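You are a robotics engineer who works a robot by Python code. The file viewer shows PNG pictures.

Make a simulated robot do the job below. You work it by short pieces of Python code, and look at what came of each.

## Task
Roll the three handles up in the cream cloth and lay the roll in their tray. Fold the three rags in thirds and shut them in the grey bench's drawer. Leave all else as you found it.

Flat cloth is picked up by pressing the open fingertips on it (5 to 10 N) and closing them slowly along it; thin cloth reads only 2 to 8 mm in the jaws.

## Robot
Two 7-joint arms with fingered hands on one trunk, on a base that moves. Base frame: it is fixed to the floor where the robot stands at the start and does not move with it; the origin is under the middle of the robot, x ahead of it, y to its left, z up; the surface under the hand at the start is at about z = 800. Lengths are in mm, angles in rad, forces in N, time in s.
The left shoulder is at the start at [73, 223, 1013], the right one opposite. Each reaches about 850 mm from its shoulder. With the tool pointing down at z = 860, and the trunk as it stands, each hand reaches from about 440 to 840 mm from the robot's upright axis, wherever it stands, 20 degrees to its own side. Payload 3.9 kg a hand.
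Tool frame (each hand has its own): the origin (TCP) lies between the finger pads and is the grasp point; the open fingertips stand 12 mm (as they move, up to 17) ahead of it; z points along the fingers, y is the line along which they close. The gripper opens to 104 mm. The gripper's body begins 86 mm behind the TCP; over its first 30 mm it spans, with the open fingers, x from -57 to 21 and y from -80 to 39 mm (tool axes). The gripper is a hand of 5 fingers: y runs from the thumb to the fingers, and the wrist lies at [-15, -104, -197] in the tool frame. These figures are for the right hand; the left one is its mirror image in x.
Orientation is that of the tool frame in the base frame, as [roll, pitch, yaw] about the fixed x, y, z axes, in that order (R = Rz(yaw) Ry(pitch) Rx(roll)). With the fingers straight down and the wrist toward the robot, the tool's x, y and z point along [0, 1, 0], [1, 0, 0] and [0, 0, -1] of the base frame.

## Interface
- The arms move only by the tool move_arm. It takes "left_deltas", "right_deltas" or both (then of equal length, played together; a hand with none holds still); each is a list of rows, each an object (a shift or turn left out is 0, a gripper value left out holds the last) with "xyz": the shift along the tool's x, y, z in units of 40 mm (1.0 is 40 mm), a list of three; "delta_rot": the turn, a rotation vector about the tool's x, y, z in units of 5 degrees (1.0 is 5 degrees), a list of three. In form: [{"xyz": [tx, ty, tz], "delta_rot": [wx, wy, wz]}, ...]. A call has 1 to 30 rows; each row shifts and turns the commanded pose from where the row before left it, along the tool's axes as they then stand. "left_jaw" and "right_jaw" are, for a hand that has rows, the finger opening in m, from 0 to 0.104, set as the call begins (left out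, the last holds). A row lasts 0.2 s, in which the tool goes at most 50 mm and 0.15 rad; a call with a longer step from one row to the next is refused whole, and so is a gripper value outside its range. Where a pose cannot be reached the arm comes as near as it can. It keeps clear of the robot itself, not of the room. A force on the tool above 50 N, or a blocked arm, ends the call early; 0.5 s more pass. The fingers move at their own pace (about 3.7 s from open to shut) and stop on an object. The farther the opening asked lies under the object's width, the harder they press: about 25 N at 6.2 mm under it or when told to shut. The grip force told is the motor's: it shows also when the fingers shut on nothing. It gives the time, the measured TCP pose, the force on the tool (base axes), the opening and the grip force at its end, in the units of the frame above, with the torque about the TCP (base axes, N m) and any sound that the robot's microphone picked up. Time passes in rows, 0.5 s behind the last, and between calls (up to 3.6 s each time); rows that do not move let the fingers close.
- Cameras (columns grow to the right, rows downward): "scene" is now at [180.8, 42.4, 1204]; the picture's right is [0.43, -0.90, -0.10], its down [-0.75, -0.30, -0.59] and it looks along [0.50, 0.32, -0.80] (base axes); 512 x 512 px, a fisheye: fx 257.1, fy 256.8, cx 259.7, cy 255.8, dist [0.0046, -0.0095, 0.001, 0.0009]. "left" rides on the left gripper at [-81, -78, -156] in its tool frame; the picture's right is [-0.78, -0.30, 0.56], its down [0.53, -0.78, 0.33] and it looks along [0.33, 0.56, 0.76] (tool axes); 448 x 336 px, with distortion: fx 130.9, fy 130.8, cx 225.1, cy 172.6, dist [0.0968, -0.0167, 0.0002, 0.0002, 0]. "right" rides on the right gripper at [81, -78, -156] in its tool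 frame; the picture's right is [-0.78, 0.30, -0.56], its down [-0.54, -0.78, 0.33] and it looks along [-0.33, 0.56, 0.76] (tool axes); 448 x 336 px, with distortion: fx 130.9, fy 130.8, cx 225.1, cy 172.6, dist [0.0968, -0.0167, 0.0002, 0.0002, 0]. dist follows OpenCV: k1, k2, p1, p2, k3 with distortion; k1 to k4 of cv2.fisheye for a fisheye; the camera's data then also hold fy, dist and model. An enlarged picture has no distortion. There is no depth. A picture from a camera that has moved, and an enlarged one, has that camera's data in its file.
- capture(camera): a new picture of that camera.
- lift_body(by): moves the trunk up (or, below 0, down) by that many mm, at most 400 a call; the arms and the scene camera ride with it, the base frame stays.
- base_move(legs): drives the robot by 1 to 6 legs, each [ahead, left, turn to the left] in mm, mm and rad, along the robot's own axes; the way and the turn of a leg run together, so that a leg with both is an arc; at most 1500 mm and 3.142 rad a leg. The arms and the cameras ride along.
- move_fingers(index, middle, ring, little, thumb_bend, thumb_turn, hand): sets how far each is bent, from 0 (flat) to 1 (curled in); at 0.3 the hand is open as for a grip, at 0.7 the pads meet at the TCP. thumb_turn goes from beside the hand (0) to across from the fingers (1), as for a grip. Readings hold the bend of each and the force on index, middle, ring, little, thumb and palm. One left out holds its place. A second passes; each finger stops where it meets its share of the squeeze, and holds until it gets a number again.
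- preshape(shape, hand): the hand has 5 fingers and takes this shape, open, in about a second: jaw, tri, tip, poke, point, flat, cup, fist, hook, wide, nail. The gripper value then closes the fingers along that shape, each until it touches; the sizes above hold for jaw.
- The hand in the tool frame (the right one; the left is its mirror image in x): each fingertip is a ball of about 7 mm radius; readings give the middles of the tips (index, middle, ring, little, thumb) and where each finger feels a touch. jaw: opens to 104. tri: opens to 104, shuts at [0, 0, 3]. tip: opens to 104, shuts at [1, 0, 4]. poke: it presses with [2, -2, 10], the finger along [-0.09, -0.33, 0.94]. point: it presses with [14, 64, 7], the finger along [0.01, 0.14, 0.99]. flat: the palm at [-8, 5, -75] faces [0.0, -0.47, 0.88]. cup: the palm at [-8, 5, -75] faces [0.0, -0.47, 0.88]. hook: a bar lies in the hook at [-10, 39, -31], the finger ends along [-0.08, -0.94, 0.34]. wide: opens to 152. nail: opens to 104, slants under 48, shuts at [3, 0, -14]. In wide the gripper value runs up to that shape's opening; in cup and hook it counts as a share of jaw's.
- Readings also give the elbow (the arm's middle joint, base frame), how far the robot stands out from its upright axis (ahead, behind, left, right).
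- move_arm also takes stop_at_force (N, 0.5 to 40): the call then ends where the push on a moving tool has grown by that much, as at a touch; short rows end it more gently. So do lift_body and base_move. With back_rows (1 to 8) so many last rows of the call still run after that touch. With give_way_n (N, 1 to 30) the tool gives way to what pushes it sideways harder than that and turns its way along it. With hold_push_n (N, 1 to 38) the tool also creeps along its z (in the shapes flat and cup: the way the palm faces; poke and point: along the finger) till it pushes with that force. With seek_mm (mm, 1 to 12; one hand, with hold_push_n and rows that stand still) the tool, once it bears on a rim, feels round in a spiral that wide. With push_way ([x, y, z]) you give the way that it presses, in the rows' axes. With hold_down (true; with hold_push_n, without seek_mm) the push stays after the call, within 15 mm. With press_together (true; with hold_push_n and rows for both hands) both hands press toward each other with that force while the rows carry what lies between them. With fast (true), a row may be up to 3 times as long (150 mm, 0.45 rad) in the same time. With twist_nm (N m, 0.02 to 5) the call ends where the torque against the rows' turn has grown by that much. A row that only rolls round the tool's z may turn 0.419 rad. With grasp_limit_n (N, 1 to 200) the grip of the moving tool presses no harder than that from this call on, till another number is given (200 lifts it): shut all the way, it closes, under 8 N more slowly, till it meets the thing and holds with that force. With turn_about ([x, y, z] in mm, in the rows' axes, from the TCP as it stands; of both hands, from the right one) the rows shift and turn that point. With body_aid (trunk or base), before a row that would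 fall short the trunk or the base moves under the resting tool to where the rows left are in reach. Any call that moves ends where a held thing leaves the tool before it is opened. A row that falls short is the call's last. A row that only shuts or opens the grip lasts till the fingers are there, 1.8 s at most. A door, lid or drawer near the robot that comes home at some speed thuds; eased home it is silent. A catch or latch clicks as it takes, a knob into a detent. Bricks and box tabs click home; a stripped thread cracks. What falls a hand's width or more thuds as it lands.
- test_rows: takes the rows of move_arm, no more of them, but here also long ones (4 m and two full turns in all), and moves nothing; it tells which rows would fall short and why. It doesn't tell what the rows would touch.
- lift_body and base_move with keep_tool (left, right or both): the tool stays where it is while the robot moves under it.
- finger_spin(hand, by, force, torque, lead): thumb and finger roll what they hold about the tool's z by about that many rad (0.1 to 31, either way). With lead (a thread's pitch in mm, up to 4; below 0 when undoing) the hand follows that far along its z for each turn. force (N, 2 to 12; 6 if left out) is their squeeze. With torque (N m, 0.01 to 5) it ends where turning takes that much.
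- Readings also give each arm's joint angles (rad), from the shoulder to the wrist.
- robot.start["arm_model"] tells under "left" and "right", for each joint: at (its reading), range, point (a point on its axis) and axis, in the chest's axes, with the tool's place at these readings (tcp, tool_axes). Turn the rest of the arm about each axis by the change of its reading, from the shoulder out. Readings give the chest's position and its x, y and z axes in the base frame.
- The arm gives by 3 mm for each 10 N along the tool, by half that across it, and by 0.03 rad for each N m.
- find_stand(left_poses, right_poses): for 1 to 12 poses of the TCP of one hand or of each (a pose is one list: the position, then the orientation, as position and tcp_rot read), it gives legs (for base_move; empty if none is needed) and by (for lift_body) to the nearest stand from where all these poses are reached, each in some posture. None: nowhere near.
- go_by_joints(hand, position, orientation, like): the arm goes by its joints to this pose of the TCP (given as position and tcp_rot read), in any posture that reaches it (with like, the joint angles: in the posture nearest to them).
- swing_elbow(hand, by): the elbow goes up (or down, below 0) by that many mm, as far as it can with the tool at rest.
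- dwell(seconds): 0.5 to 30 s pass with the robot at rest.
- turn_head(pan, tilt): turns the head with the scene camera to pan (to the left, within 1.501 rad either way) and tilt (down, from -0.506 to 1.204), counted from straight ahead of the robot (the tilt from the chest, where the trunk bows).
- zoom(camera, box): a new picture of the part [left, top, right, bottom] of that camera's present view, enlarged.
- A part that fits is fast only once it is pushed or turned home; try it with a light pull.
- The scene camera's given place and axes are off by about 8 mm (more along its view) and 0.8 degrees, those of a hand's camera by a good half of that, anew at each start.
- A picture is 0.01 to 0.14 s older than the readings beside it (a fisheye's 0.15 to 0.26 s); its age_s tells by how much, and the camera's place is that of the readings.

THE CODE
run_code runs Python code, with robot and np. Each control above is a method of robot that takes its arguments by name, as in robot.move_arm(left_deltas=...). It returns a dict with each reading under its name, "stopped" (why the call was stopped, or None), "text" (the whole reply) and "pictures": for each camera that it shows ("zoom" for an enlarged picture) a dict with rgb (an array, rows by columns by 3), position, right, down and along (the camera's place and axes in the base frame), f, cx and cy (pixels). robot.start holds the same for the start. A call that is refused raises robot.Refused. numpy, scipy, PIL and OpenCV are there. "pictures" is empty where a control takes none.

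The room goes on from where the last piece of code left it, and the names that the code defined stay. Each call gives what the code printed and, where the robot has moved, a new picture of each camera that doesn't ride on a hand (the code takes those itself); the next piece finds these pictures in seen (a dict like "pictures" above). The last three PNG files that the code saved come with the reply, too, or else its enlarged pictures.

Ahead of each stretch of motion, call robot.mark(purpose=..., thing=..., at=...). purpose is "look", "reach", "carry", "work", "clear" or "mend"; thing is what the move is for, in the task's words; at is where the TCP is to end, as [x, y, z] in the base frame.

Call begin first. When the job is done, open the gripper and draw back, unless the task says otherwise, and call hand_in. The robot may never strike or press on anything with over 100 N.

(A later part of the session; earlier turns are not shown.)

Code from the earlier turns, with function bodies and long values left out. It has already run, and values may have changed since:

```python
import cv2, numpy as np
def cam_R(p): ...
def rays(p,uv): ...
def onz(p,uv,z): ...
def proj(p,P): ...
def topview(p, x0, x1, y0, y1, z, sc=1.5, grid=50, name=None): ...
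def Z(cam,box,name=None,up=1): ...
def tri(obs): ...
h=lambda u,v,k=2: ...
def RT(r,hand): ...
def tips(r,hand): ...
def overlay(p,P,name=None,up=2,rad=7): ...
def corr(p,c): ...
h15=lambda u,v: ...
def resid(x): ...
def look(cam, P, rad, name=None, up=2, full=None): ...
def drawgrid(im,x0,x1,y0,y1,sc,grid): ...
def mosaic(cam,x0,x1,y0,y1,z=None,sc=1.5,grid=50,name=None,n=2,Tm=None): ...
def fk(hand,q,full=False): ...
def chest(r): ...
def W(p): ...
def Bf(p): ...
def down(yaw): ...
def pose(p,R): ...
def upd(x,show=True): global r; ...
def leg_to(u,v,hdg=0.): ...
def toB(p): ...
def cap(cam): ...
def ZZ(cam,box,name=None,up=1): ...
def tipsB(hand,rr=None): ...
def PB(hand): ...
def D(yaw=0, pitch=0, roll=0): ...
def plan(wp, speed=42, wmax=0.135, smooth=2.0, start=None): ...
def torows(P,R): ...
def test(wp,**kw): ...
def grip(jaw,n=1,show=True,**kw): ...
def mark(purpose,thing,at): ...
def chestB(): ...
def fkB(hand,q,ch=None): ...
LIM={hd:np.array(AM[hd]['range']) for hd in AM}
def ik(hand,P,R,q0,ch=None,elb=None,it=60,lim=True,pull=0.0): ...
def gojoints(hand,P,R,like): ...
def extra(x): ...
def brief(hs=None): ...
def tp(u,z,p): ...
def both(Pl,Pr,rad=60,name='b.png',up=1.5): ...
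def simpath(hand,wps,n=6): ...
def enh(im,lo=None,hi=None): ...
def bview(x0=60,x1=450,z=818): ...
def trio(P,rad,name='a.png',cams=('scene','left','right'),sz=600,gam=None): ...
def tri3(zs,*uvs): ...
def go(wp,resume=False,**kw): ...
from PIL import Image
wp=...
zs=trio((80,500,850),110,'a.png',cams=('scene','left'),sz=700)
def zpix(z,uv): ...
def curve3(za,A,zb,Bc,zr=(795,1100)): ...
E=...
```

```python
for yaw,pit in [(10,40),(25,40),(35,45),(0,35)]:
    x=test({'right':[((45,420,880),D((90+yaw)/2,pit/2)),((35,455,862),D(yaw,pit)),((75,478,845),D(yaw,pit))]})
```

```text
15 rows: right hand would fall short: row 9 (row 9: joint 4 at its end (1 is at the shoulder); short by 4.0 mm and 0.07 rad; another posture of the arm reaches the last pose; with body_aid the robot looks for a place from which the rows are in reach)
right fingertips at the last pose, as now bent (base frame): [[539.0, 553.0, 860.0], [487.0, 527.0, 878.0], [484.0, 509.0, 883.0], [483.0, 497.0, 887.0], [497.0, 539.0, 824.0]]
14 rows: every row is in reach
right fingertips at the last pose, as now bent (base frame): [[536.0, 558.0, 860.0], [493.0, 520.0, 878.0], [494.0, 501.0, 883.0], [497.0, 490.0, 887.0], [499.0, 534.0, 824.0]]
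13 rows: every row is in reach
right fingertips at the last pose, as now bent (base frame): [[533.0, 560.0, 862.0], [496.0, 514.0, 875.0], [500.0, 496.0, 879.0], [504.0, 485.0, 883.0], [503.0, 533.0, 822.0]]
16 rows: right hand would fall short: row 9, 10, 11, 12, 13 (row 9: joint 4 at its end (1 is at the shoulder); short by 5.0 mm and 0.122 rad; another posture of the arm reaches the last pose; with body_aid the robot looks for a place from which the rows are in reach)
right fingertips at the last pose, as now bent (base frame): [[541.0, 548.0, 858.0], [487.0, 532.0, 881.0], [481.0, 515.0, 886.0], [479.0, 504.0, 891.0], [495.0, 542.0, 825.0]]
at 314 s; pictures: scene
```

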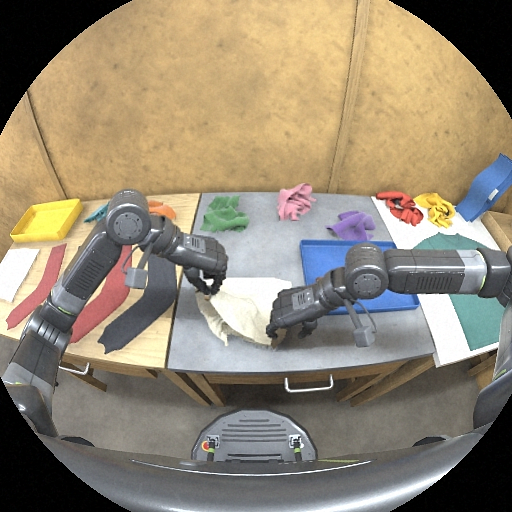

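```python
wp={'left':[((135,575,972),D(-78)),((158,582,990),D(-75,2))],
    'right':[((46,420,882),D(60,21)),((38,438,872),D(30,42))]}
mark('mend','cream cloth',[38,438,872])
go(wp,speed=22,jaw={'right':44})
zs=trio((100,500,870),110,'a.png',cams=('scene','left'),sz=700)
look('right',(100,490,860),110,'b.png')
```

```text
t 317.4 stopped None base [-266.6  488. ] 0.003
  left [157.7 581.8 989.5] y [0.26, -0.96, 0.03] z [0.01, -0.03, -1.0] F [ 0.1  0.1 -0.3] w 0.0 g 19.8 ff [0.0, 0.1, 0.1, 0.0, 0.0, 0.0] elb [ -20.  887. 1017.] q [0.93, 0.61, -0.64, 1.95, 1.38, -1.53, -0.3]
  right [ 39.3 438.7 872.1] y [0.64, 0.38, 0.67] z [0.59, 0.33, -0.74] F [ 0.4 -0.1 -0.7] w 44.2 g 0.0 ff [0.1, 0.1, 0.0, 0.0, 0.1, 0.0] elb [-223.   31.  947.] q [0.09, 0.84, -1.15, 2.42, -0.88, -0.82, 1.29]
offsets [   0  700 1642]
at 317 s; pictures: scene, a.png, b.png
```

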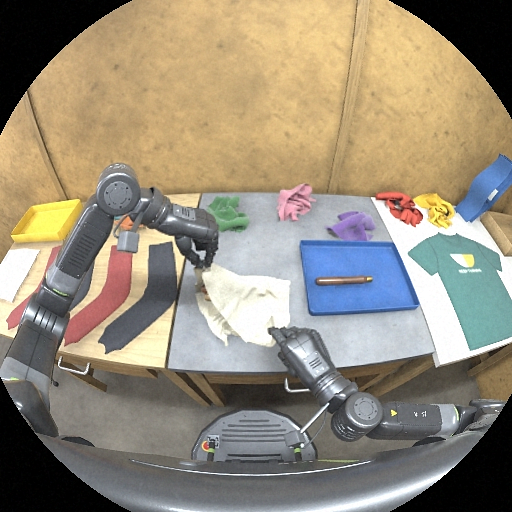

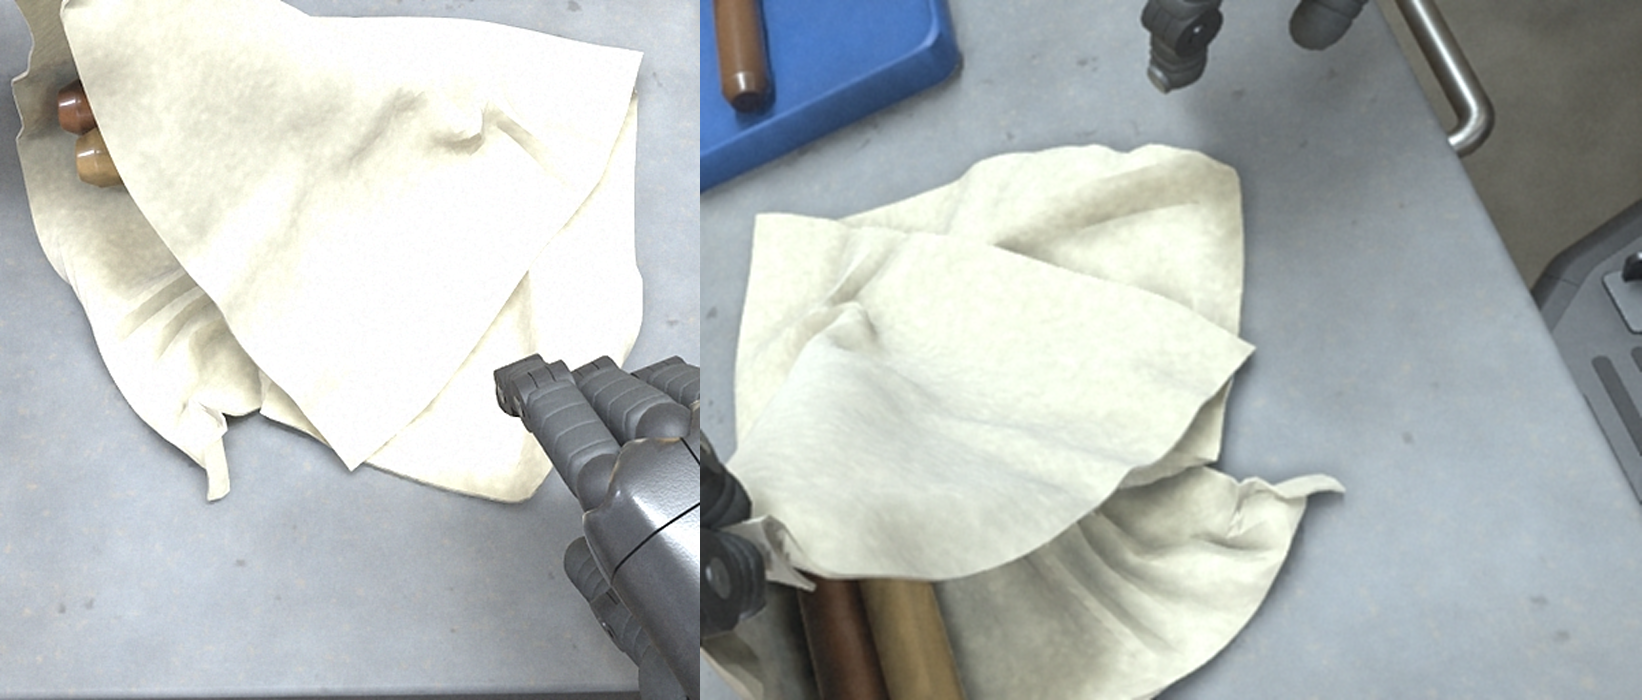

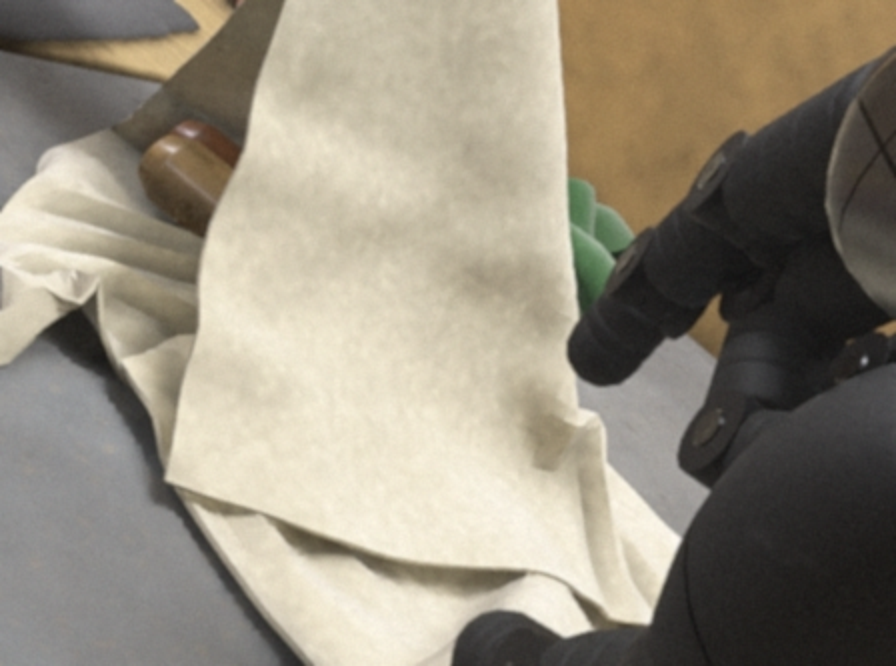

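```python
print(LIM['right'].round(2).tolist())
z1=trio((100,530,850),75,'a.png',cams=('scene','right'),sz=700)
z2=trio((100,530,850),75,'b.png',cams=('left',),sz=700)
```

```text
[[-1.15, 2.97], [-0.4, 2.57], [-2.57, 2.57], [0.03, 2.51], [-2.86, 2.86], [-2.01, 2.01], [-3.0, 3.0]]
offsets [   0  700 1642]
offsets [  0 942]
at 317 s; pictures: a.png, b.png
```

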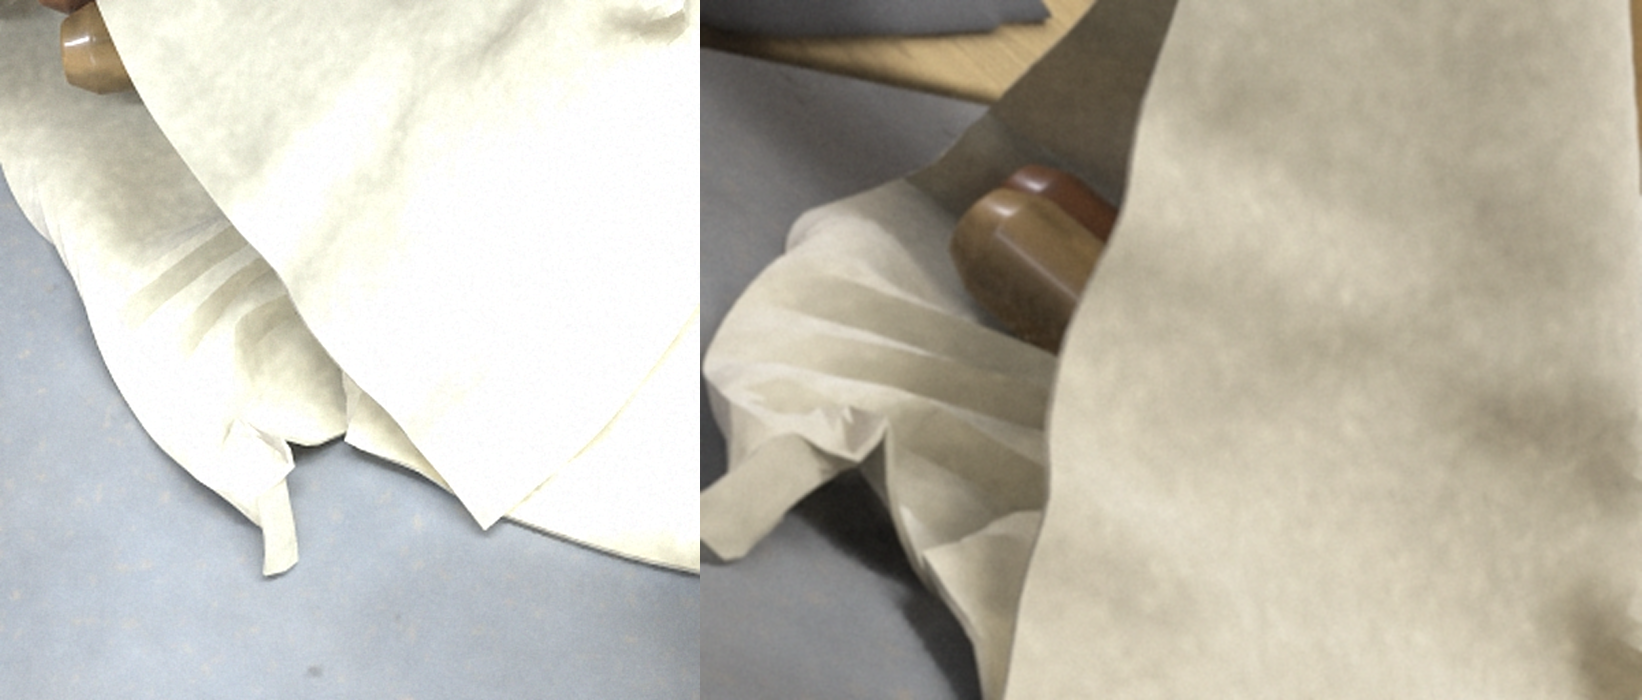

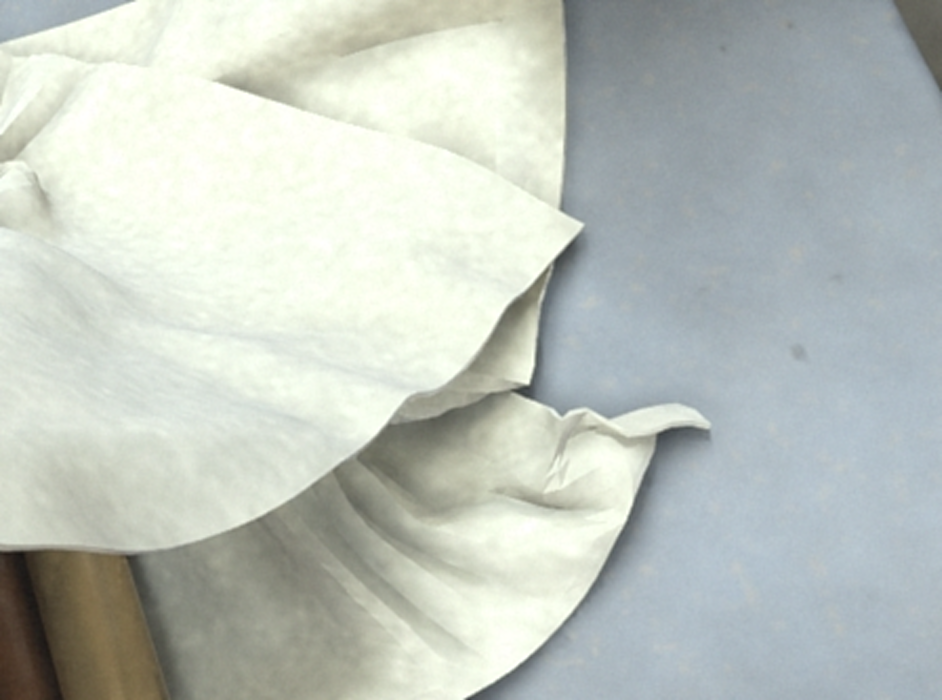

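```python
Ee=curve3(z1[0],[(98,0),(150,110),(200,190),(275,272),(318,340),(365,395),(420,445),(484,528)],z1[1],[(1175,0),(1145,100),(1125,200),(1095,275),(1062,345),(1047,430),(1050,500),(1025,590),(1005,700)])
print(Ee.round(1))
def tz(*obs): return tri([(z,tuple(zpix(z,uv)[0])) for z,uv in obs])
print(tz((z1[0],(484,528)),(z2[0],(585,226))))
Es=curve3(z1[0],[(505,512),(560,465),(620,400),(699,310)],z2[0],[(585,226),(520,188),(450,150),(330,120),(215,80)])
print(Es.round(1))
Ee2=curve3(z1[0],[(150,110),(200,190),(275,272),(318,340),(365,395),(420,445)],z2[0],[(585,226),(540,275),(510,302),(480,350),(440,388),(408,398),(370,445),(300,495),(220,535),(130,553),(0,548)])
print(Ee2.round(1))
```

```text
[[166.2 592.8 875.5   0.3]
 [133.3 576.4 882.    3. ]
 [113.4 563.5 882.5   0.3]
 [108.1 549.4 855.5   0. ]
 [100.3 540.7 838.5   0.3]
 [ 90.2 530.1 832.    0.2]
 [ 85.6 518.4 816.    0.2]
 [ 67.  503.5 814.5   6.3]]
(array([ 70.4, 504.2, 804.8]), array([0.6, 0.6]))
[[ 74.3 499.2 805.5   0. ]
 [ 84.4 486.7 807.5   0.2]
 [ 99.3 472.8 809.    0.2]
 [122.8 453.6 807.    0.2]]
[[127.1 574.4 892.5   0.3]
 [117.  564.5 876.    0.3]
 [109.9 549.9 852.    0.2]
 [101.7 541.1 835.5   0.2]
 [ 93.7 530.8 824.5   0.1]
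 [ 88.3 518.8 810.    0.2]]
at 317 s; pictures: none, as the robot has not moved
```

```python
def RZY(z,y):
    z=np.array(z,float); z/=np.linalg.norm(z); y=np.array(y,float); y-=z*(y@z); y/=np.linalg.norm(y)
    return np.stack([np.cross(y,z),y,z],1)
for z_,y_ in [((.78,0.0,-.62),(.25,-.85,.45)),((.78,.15,-.6),(.3,-.8,.45)),((.8,-.1,-.58),(.3,-.7,.6))]:
    R2=RZY(z_,y_); print(R2.T.round(2).tolist())
    wps=[((30,490,875),RZY((.75,.2,-.62),(.55,-.3,.7))),((55,538,858),R2),((108,535,836),R2)]
    simpath('right',wps); test({'right':wps})
```

```text
[[0.53, 0.51, 0.67], [0.32, -0.86, 0.4], [0.78, 0.0, -0.62]]
[-0.18, 0.26, -1.17, 2.16, -1.48, -1.21, 1.63] 0.0 0.0 elb [-306.  195.  861.] wr [-188.  468.  920.]
[-0.18, -0.28, -1.06, 1.69, -1.65, -1.6, 2.09] 0.0 0.0 elb [-304.  371.  873.] wr [-141.  620.  929.]
[-0.07, -0.3, -0.95, 1.57, -1.57, -1.53, 2.14] 0.0 0.0 elb [-268.  376.  870.] wr [-88. 617. 907.]
15 rows: every row is in reach
right fingertips at the last pose, as now bent (base frame): [[556.0, 582.0, 845.0], [498.0, 599.0, 857.0], [482.0, 592.0, 851.0], [472.0, 585.0, 847.0], [530.0, 630.0, 822.0]]
[[0.43, 0.56, 0.71], [0.44, -0.81, 0.37], [0.78, 0.15, -0.6]]
[-0.18, 0.26, -1.17, 2.16, -1.48, -1.21, 1.63] 0.0 0.0 elb [-306.  195.  861.] wr [-188.  468.  920.]
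[-0.19, -0.17, -1.09, 1.82, -1.56, -1.47, 2.07] 0.0 0.0 elb [-310.  334.  863.] wr [-152.  585.  927.]
[-0.09, -0.18, -0.98, 1.71, -1.47, -1.4, 2.11] 0.0 0.0 elb [-274.  339.  859.] wr [-99. 582. 905.]
14 rows: every row is in reach
right fingertips at the last pose, as now bent (base frame): [[559.0, 585.0, 844.0], [499.0, 591.0, 856.0], [485.0, 582.0, 849.0], [476.0, 574.0, 845.0], [526.0, 629.0, 823.0]]
[[0.48, 0.68, 0.55], [0.34, -0.73, 0.6], [0.81, -0.1, -0.58]]
[-0.18, 0.26, -1.17, 2.16, -1.48, -1.21, 1.63] 0.0 0.0 elb [-306.  195.  861.] wr [-188.  468.  920.]
[-0.15, -0.25, -1.1, 1.62, -1.75, -1.61, 1.98] 0.0 0.0 elb [-294.  361.  868.] wr [-147.  624.  903.]
[-0.04, -0.27, -0.99, 1.5, -1.67, -1.54, 2.04] 0.0 0.0 elb [-258.  366.  866.] wr [-94. 621. 881.]
13 rows: every row is in reach
right fingertips at the last pose, as now bent (base frame): [[556.0, 586.0, 850.0], [497.0, 601.0, 856.0], [482.0, 592.0, 850.0], [472.0, 584.0, 847.0], [530.0, 626.0, 816.0]]
at 317 s; pictures: scene
```

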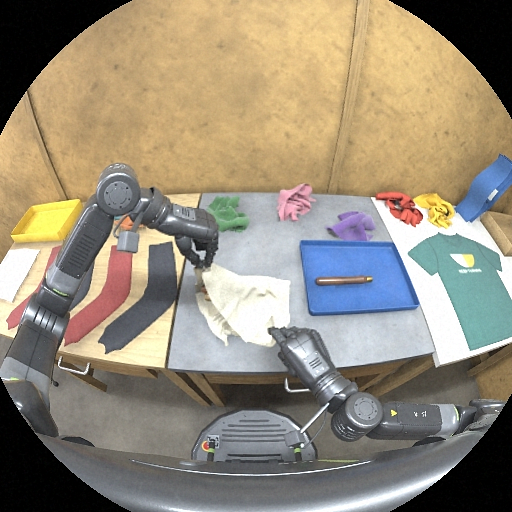

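```python
R2=RZY((.8,-.03,-.6),(.3,-.78,.52))
wps=[((40,492,875),RZY((.75,.2,-.62),(.55,-.3,.7))),((70,534,858),R2),((111,534,841),R2)]
mark('mend','cream cloth',[111,534,841])
go({'right':wps},speed=[30,28,16],jaw={'right':40})
print(tipsB('right').round(1))
z1=trio((108,535,840),60,'a.png',cams=('scene','right'),sz=700)
z2=trio((108,535,840),60,'b.png',cams=('left',),sz=700)
```

```text
t 321.4 stopped None base [-266.6  488. ] 0.003
  left [157.9 583.2 989.8] y [0.26, -0.96, 0.03] z [0.01, -0.03, -1.0] F [ 0.   0.3 -0.3] w 0.0 g 20.2 ff [0.1, 0.1, 0.0, 0.1, 0.0, 0.0] elb [ -19.  885. 1015.] q [0.93, 0.6, -0.63, 1.95, 1.38, -1.54, -0.3]
  right [110.1 534.9 840.1] y [0.35, -0.8, 0.5] z [0.8, -0.03, -0.6] F [-0.1 -0.1 -1. ] w 39.0 g 0.0 ff [0.0, 0.1, 0.1, 0.1, 0.0, 0.0] elb [-145.  316.  869.] q [0.34, -0.1, -1.37, 1.58, -1.16, -1.96, 2.16]
[[122.7 513.3 850.6]
 [ 67.  533.3 861.4]
 [ 51.  526.6 853.7]
 [ 39.8 520.4 850.7]
 [102.9 557.1 824.1]]
offsets [   0  700 1642]
offsets [  0 942]
at 321 s; pictures: scene, a.png, b.png
```

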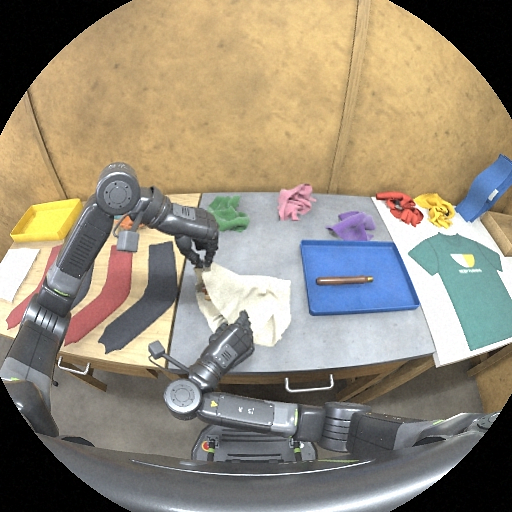

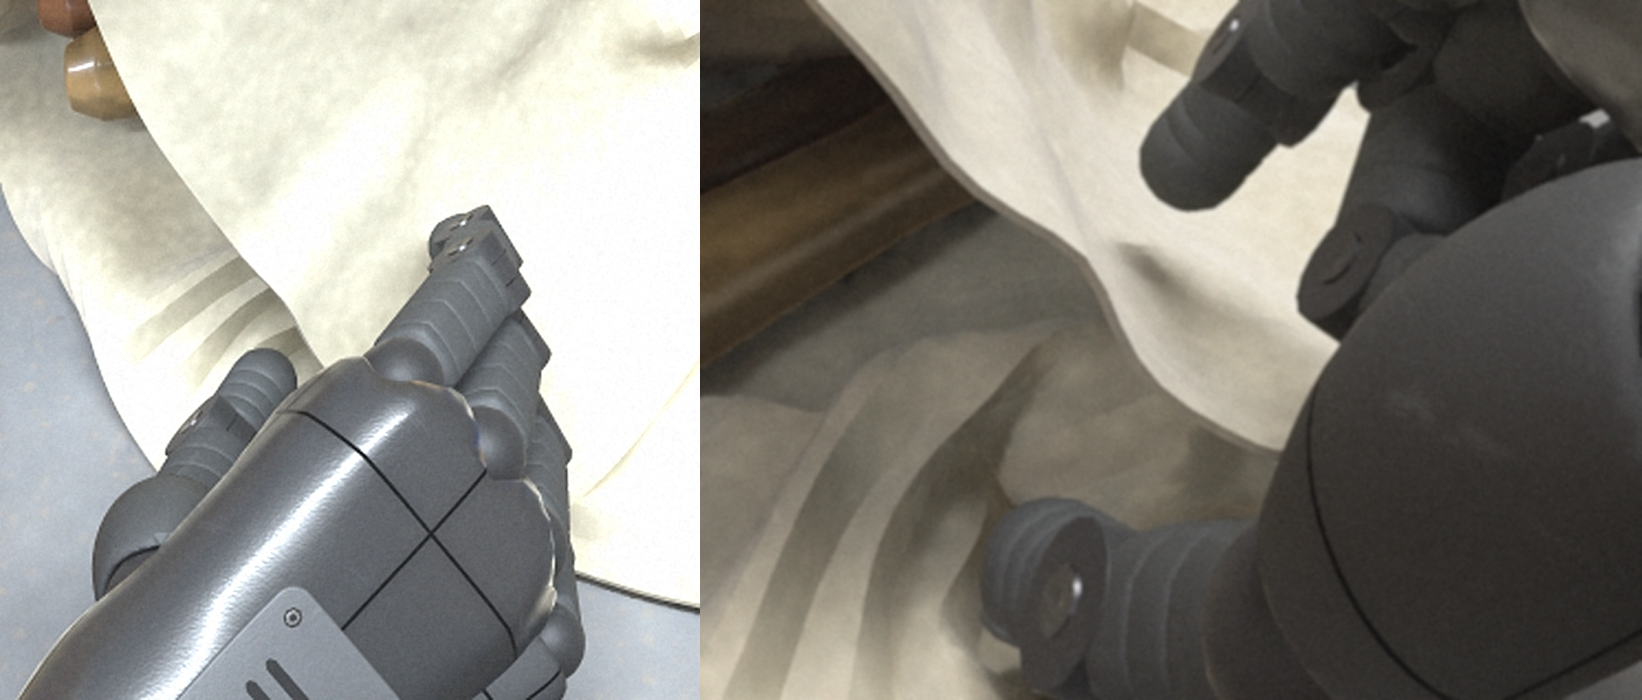

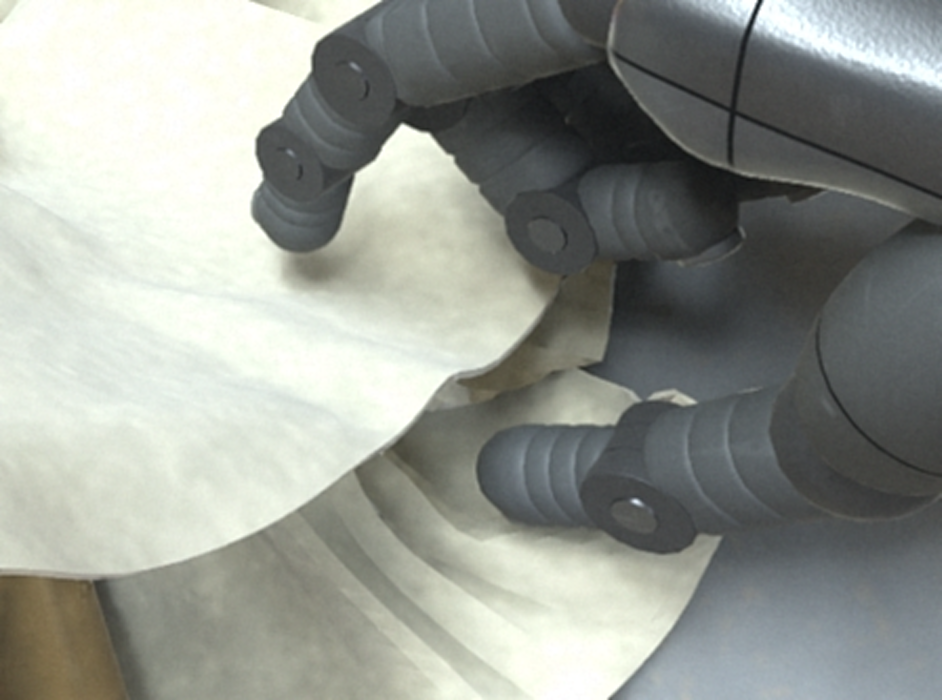

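```python
mark('mend','cream cloth',[116,532,840])
go({'right':[((116,532,840),R2)]},speed=3,jaw={'right':0},still=6,grasp_limit_n=20)
z1=trio((108,535,840),60,'a.png',cams=('left','right'),sz=600)
```

```text
t 326.3 stopped None base [-266.6  488. ] 0.003
  left [157.8 583.2 989.7] y [0.26, -0.96, 0.03] z [0.01, -0.03, -1.0] F [ 0.1  0.3 -0.5] w 0.0 g 20.0 ff [0.0, 0.0, 0.0, 0.0, 0.0, 0.0] elb [ -19.  885. 1015.] q [0.93, 0.6, -0.63, 1.95, 1.38, -1.54, -0.3]
  right [115.5 531.2 840.7] y [0.35, -0.8, 0.5] z [0.8, -0.03, -0.6] F [ 0.2  0.4 -0.3] w 0.0 g 20.2 ff [0.0, 0.1, 0.0, 0.1, 0.0, 0.0] elb [-143.  313.  869.] q [0.34, -0.09, -1.36, 1.59, -1.15, -1.95, 2.16]
   + left_mean force [-0.04, 0.3, -0.48]
   + right_mean force [0.06, 0.28, -0.37]
offsets [   0  807 1614]
at 326 s; pictures: scene, a.png
```

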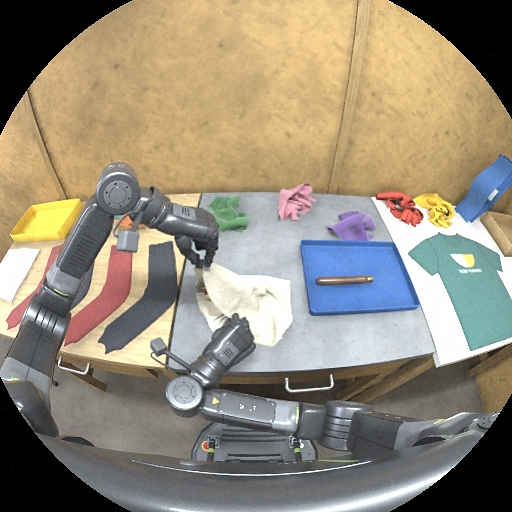

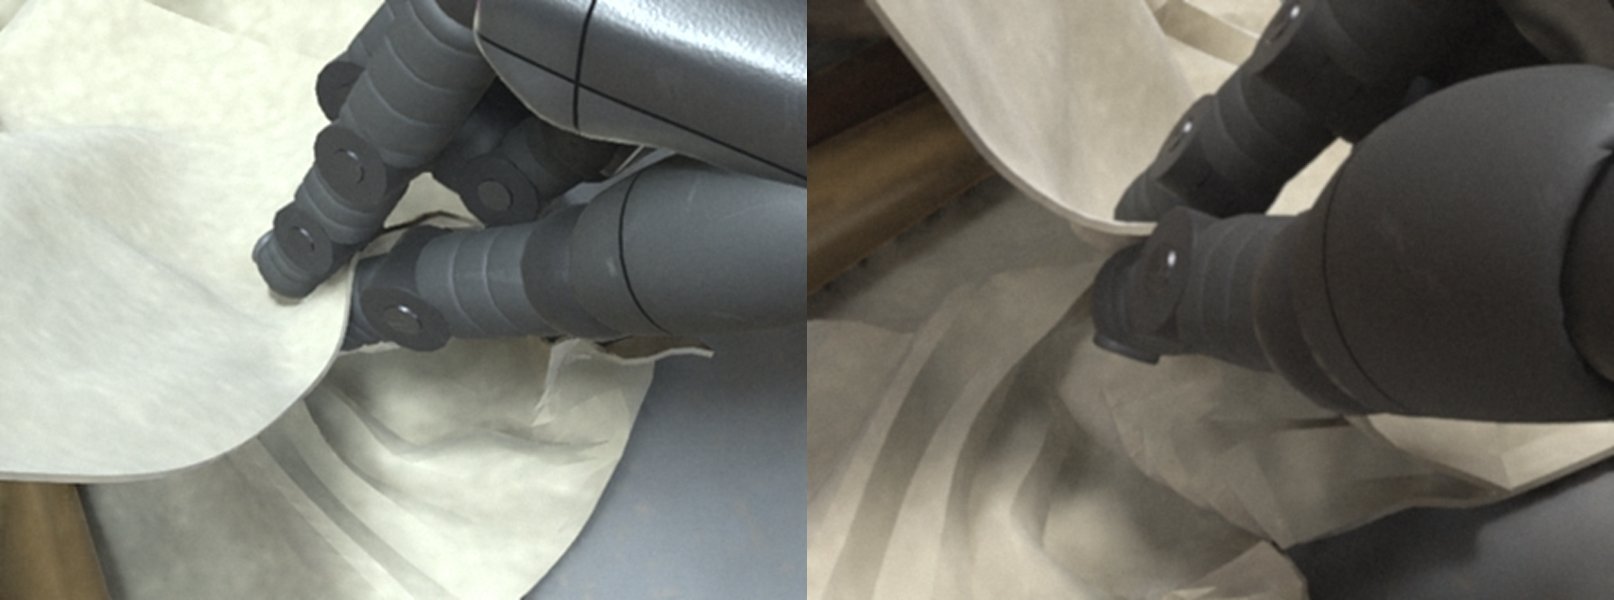

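```python
wp={'left':[((158,585,990),D(-75,2)),((166,595,990),D(-72,3)),((200,610,995),D(-68,5)),((250,617,995),D(-62,7))],
    'right':[((120,492,880),RZY((.72,.12,-.68),(.6,-.45,.6))),((142,462,935),D(8,32)),((195,458,985),D(22,22)),((250,461,992),D(25,15))]}
wp2={'left':[((332,620,972),D(-55,10)),((398,620,905),D(-48,14)),((424,620,845),D(-45,15)),((428,620,819),D(-45,15))],
     'right':[((332,462,972),D(25,15)),((398,462,905),D(25,15)),((424,462,845),D(25,15)),((428,462,819),D(25,15))]}
t=test({h:wp[h]+wp2[h] for h in wp})
if 'every row is in reach' in t['text']:
    mark('work','cream cloth',[250,461,992])
    go(wp,speed=[24,30,32,34])
    look('scene',(180,530,850),190,'a.png')
    both((180,540,815),(180,520,815),150)
```

```text
21 rows: every row is in reach
left fingertips at the last pose, as now bent (base frame): [[851.0, 724.0, 816.0], [840.0, 746.0, 876.0], [847.0, 761.0, 882.0], [853.0, 772.0, 885.0], [842.0, 734.0, 813.0]]
right fingertips at the last pose, as now bent (base frame): [[873.0, 577.0, 818.0], [859.0, 556.0, 877.0], [864.0, 541.0, 883.0], [868.0, 529.0, 888.0], [865.0, 569.0, 814.0]]
t 330.5 stopped None base [-266.6  488. ] 0.003
  left [249.6 615.9 994.7] y [0.46, -0.88, 0.13] z [0.06, -0.11, -0.99] F [-0.1  0.2 -0.3] w 0.0 g 20.4 ff [0.0, 0.0, 0.0, 0.0, 0.0, 0.0] elb [ -12.  883. 1022.] q [0.96, 0.59, -0.57, 1.7, 1.31, -1.43, -0.35]
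  right [249.5 461.5 992.2] y [0.87, 0.41, 0.26] z [0.24, 0.11, -0.96] F [ 0.3 -0.1 -0.7] w 0.0 g 19.9 ff [0.1, 0.0, 0.0, 0.1, 0.0, 0.0] elb [  10.  139. 1012.] q [0.99, 0.44, -0.9, 1.98, 0.53, -1.4, 0.68]
at 331 s; pictures: scene, a.png, b.png
```

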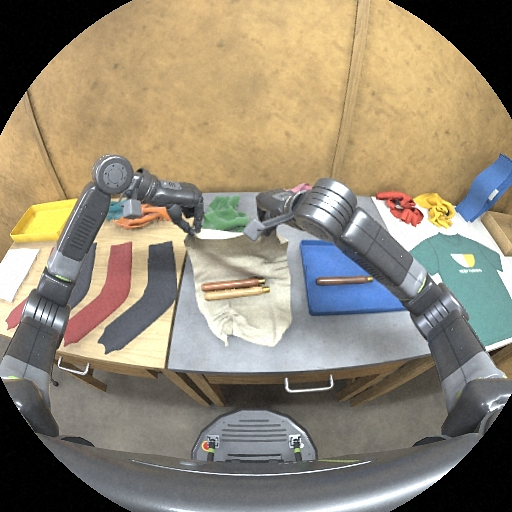

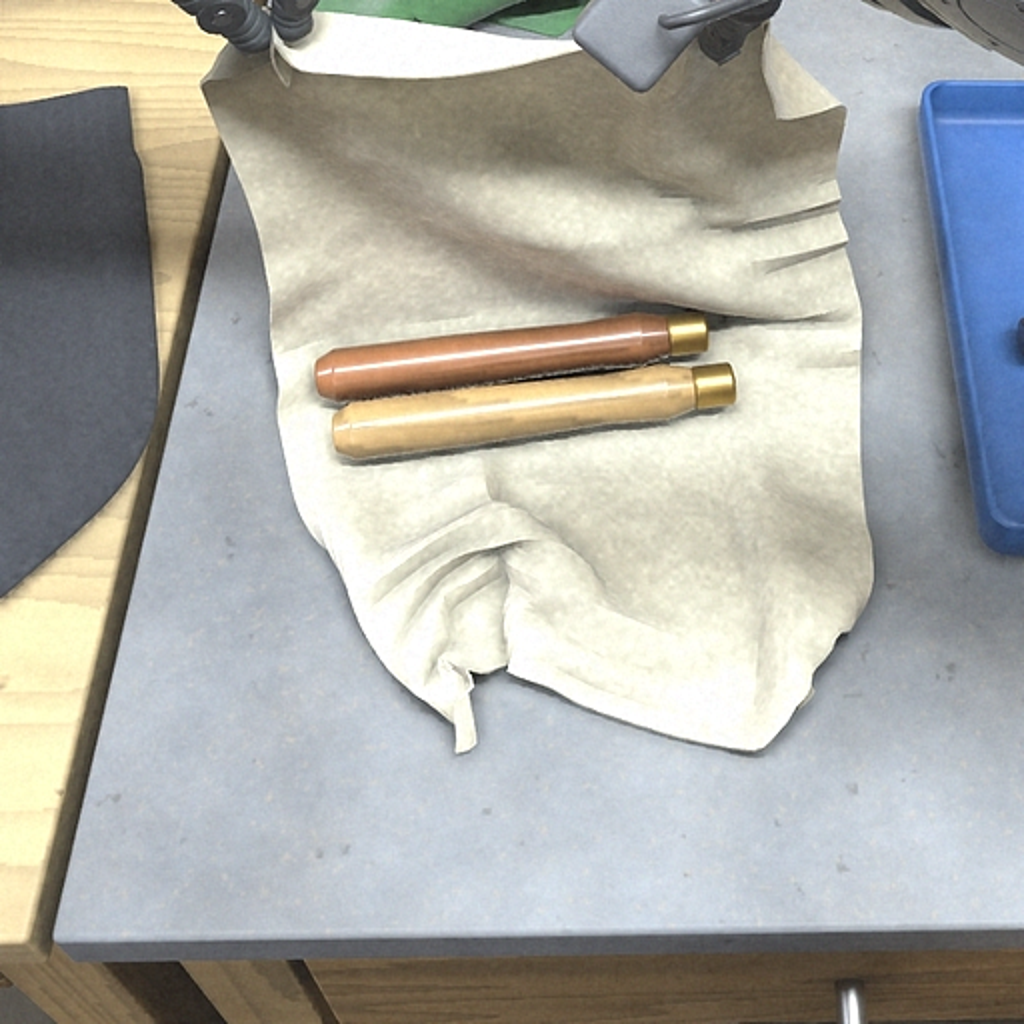

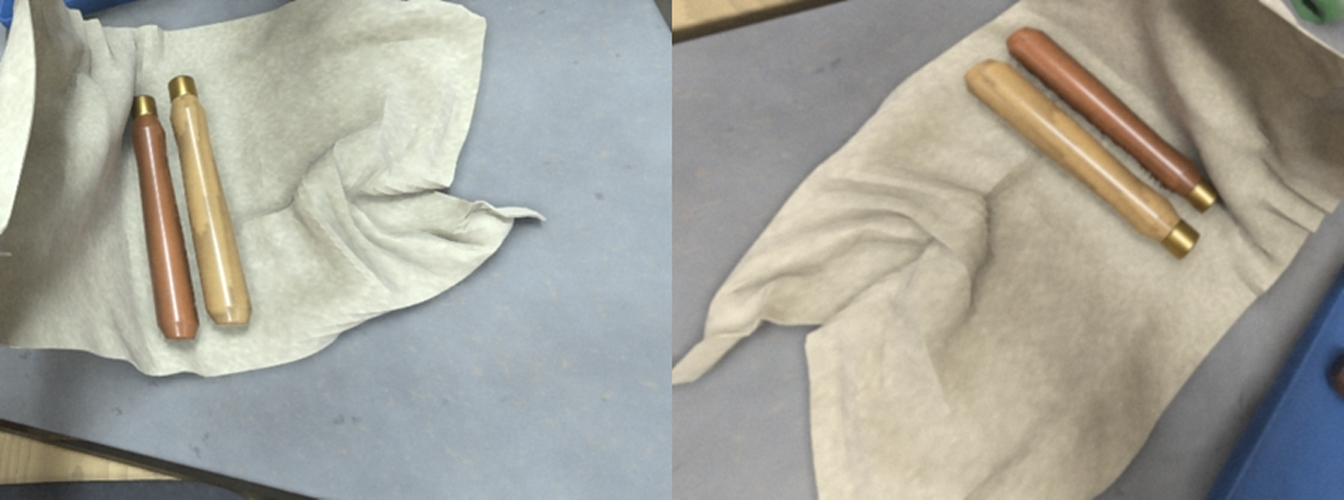

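```python
m=mosaic('scene',30,330,370,690,z=803,sc=2.5,n=1); a=drawgrid(m,30,330,370,690,2.5,50)
m=mosaic('scene',30,330,370,690,z=815,sc=2.5,n=1); b=drawgrid(m,30,330,370,690,2.5,50)
Image.fromarray(np.hstack([a,b])).save('a.png')
look('scene',(90,560,805),60,'b.png'); look('scene',(85,430,805),60,'c.png')
```

```text
at 331 s; pictures: a.png, b.png, c.png
```

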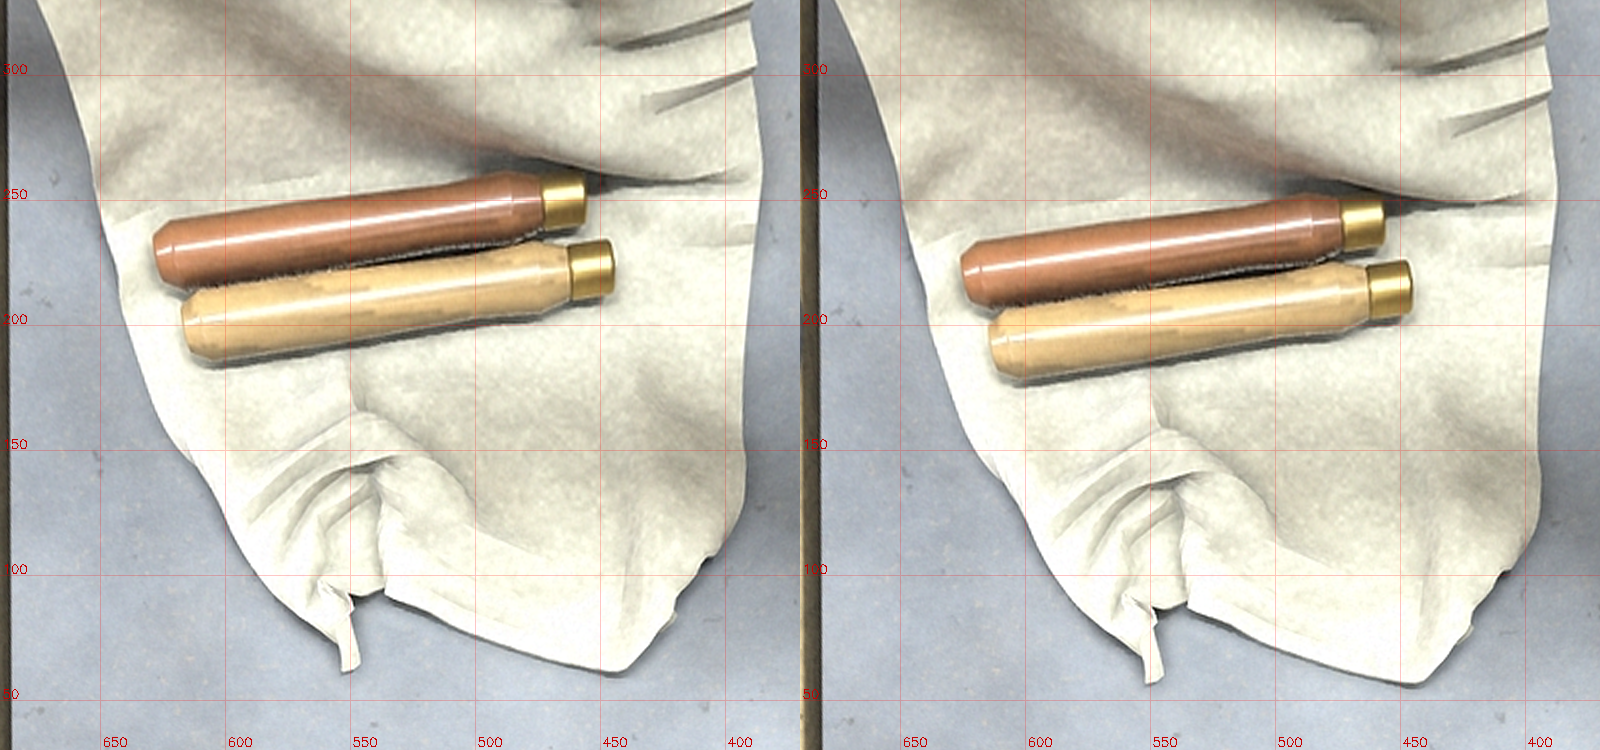

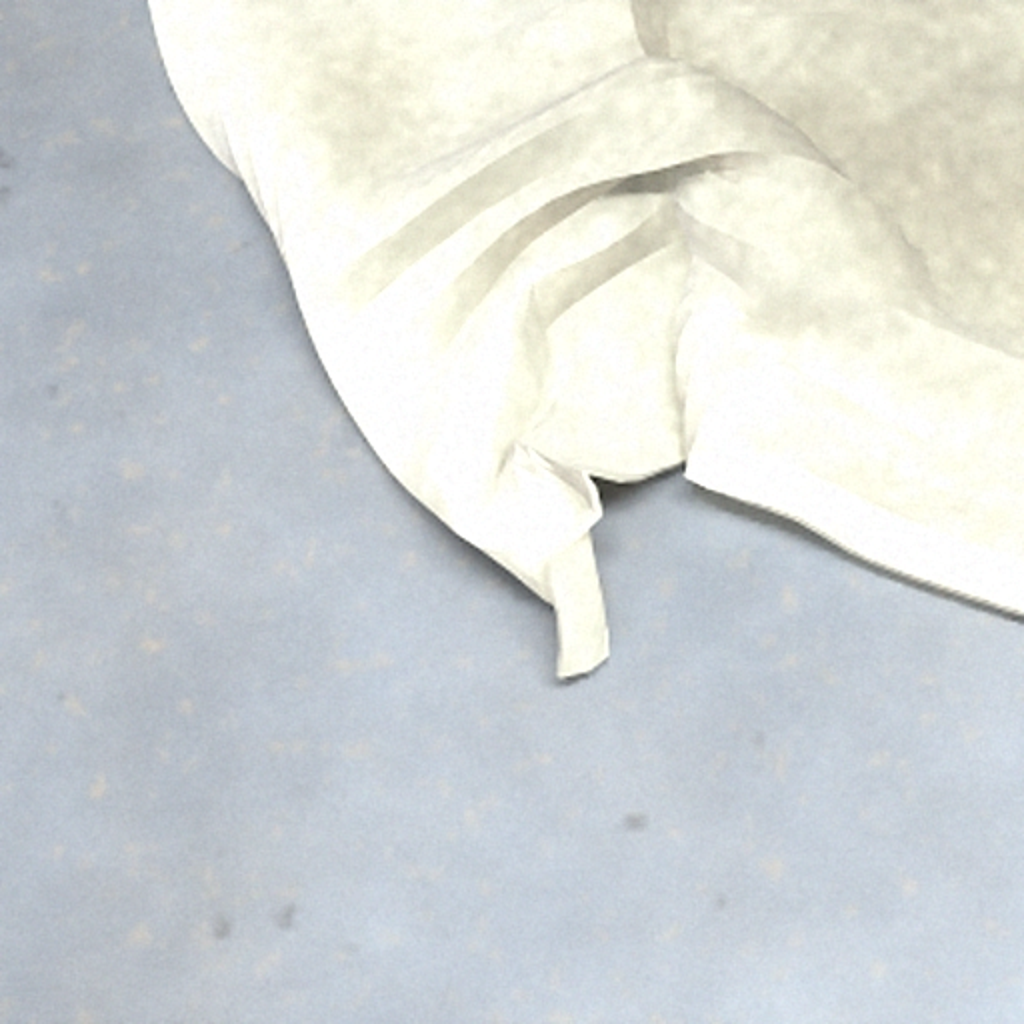

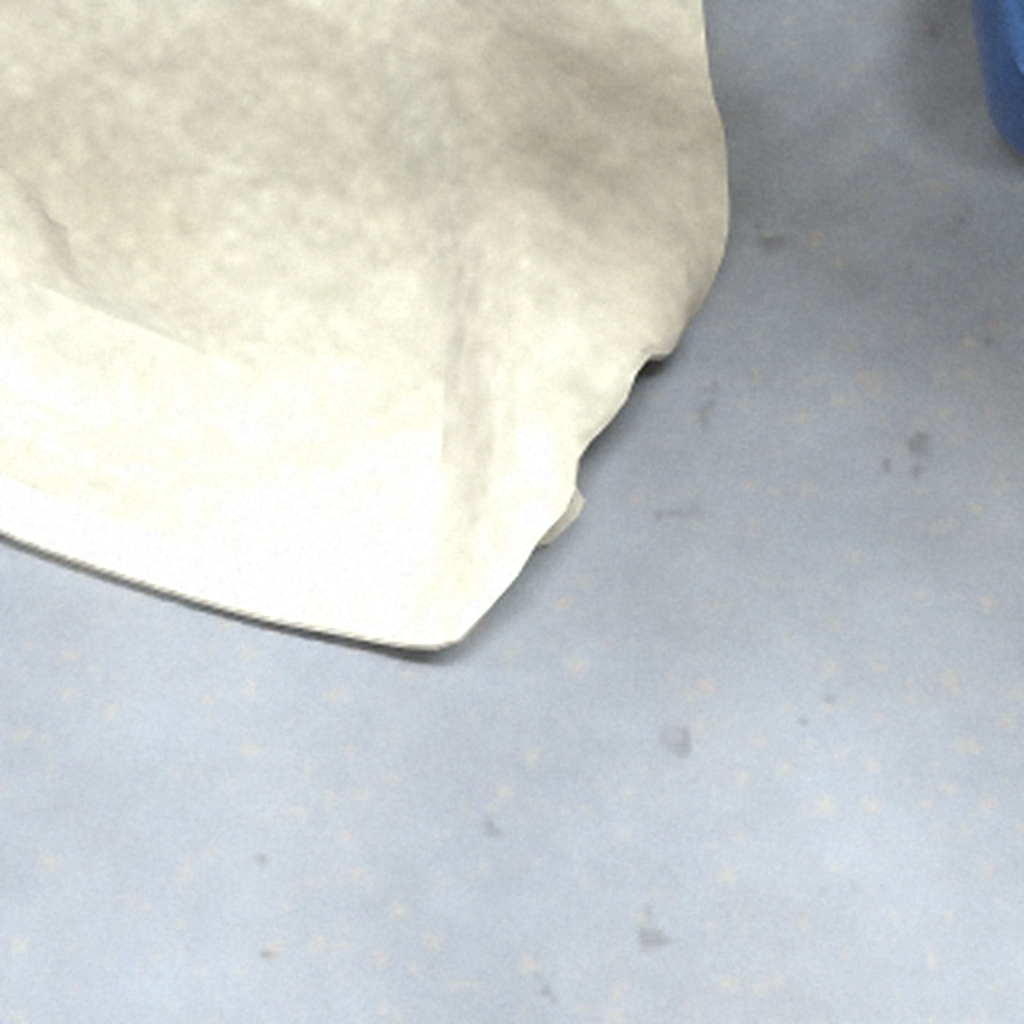

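```python
wp2={'left':[((335,616,975),D(-55,10)),((405,615,912),D(-48,15)),((434,614,858),D(-45,17)),((442,614,828),D(-45,17))],
     'right':[((342,459,975),D(25,13)),((416,457,912),D(25,12)),((446,456,858),D(25,12)),((454,456,822),D(25,12))]}
t=test(wp2)
if 'every row is in reach' in t['text']:
    mark('work','cream cloth',[454,456,822])
    go(wp2,speed=[36,34,26,16])
    look('scene',(330,530,810),190,'a.png')
    both((420,610,815),(420,460,815),90)
```

```text
9 rows: every row is in reach
left fingertips at the last pose, as now bent (base frame): [[865.0, 721.0, 825.0], [853.0, 745.0, 884.0], [860.0, 760.0, 890.0], [865.0, 770.0, 893.0], [857.0, 731.0, 821.0]]
right fingertips at the last pose, as now bent (base frame): [[899.0, 575.0, 819.0], [888.0, 555.0, 880.0], [894.0, 540.0, 886.0], [897.0, 528.0, 890.0], [893.0, 566.0, 817.0]]
t 334.4 stopped None base [-266.6  488. ] 0.003
  left [441.8 613.7 827.2] y [0.68, -0.68, 0.29] z [0.2, -0.21, -0.96] F [-0.2 -0.2  0.2] w 0.0 g 19.8 ff [0.1, 0.0, 0.1, 0.0, 0.0, 0.1] elb [  39.  760. 1021.] q [1.05, 0.18, -0.52, 0.59, 1.26, -0.85, -0.97]
  right [454.1 455.6 821.9] y [0.88, 0.42, 0.21] z [0.19, 0.09, -0.98] F [-0.   0.6 -0.5] w 0.0 g 19.9 ff [0.0, 0.0, 0.1, 0.1, 0.0, 0.1] elb [  49.  266. 1032.] q [1.11, 0.04, -0.89, 0.62, 0.78, -0.64, -0.01]
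at 334 s; pictures: scene, a.png, b.png
```

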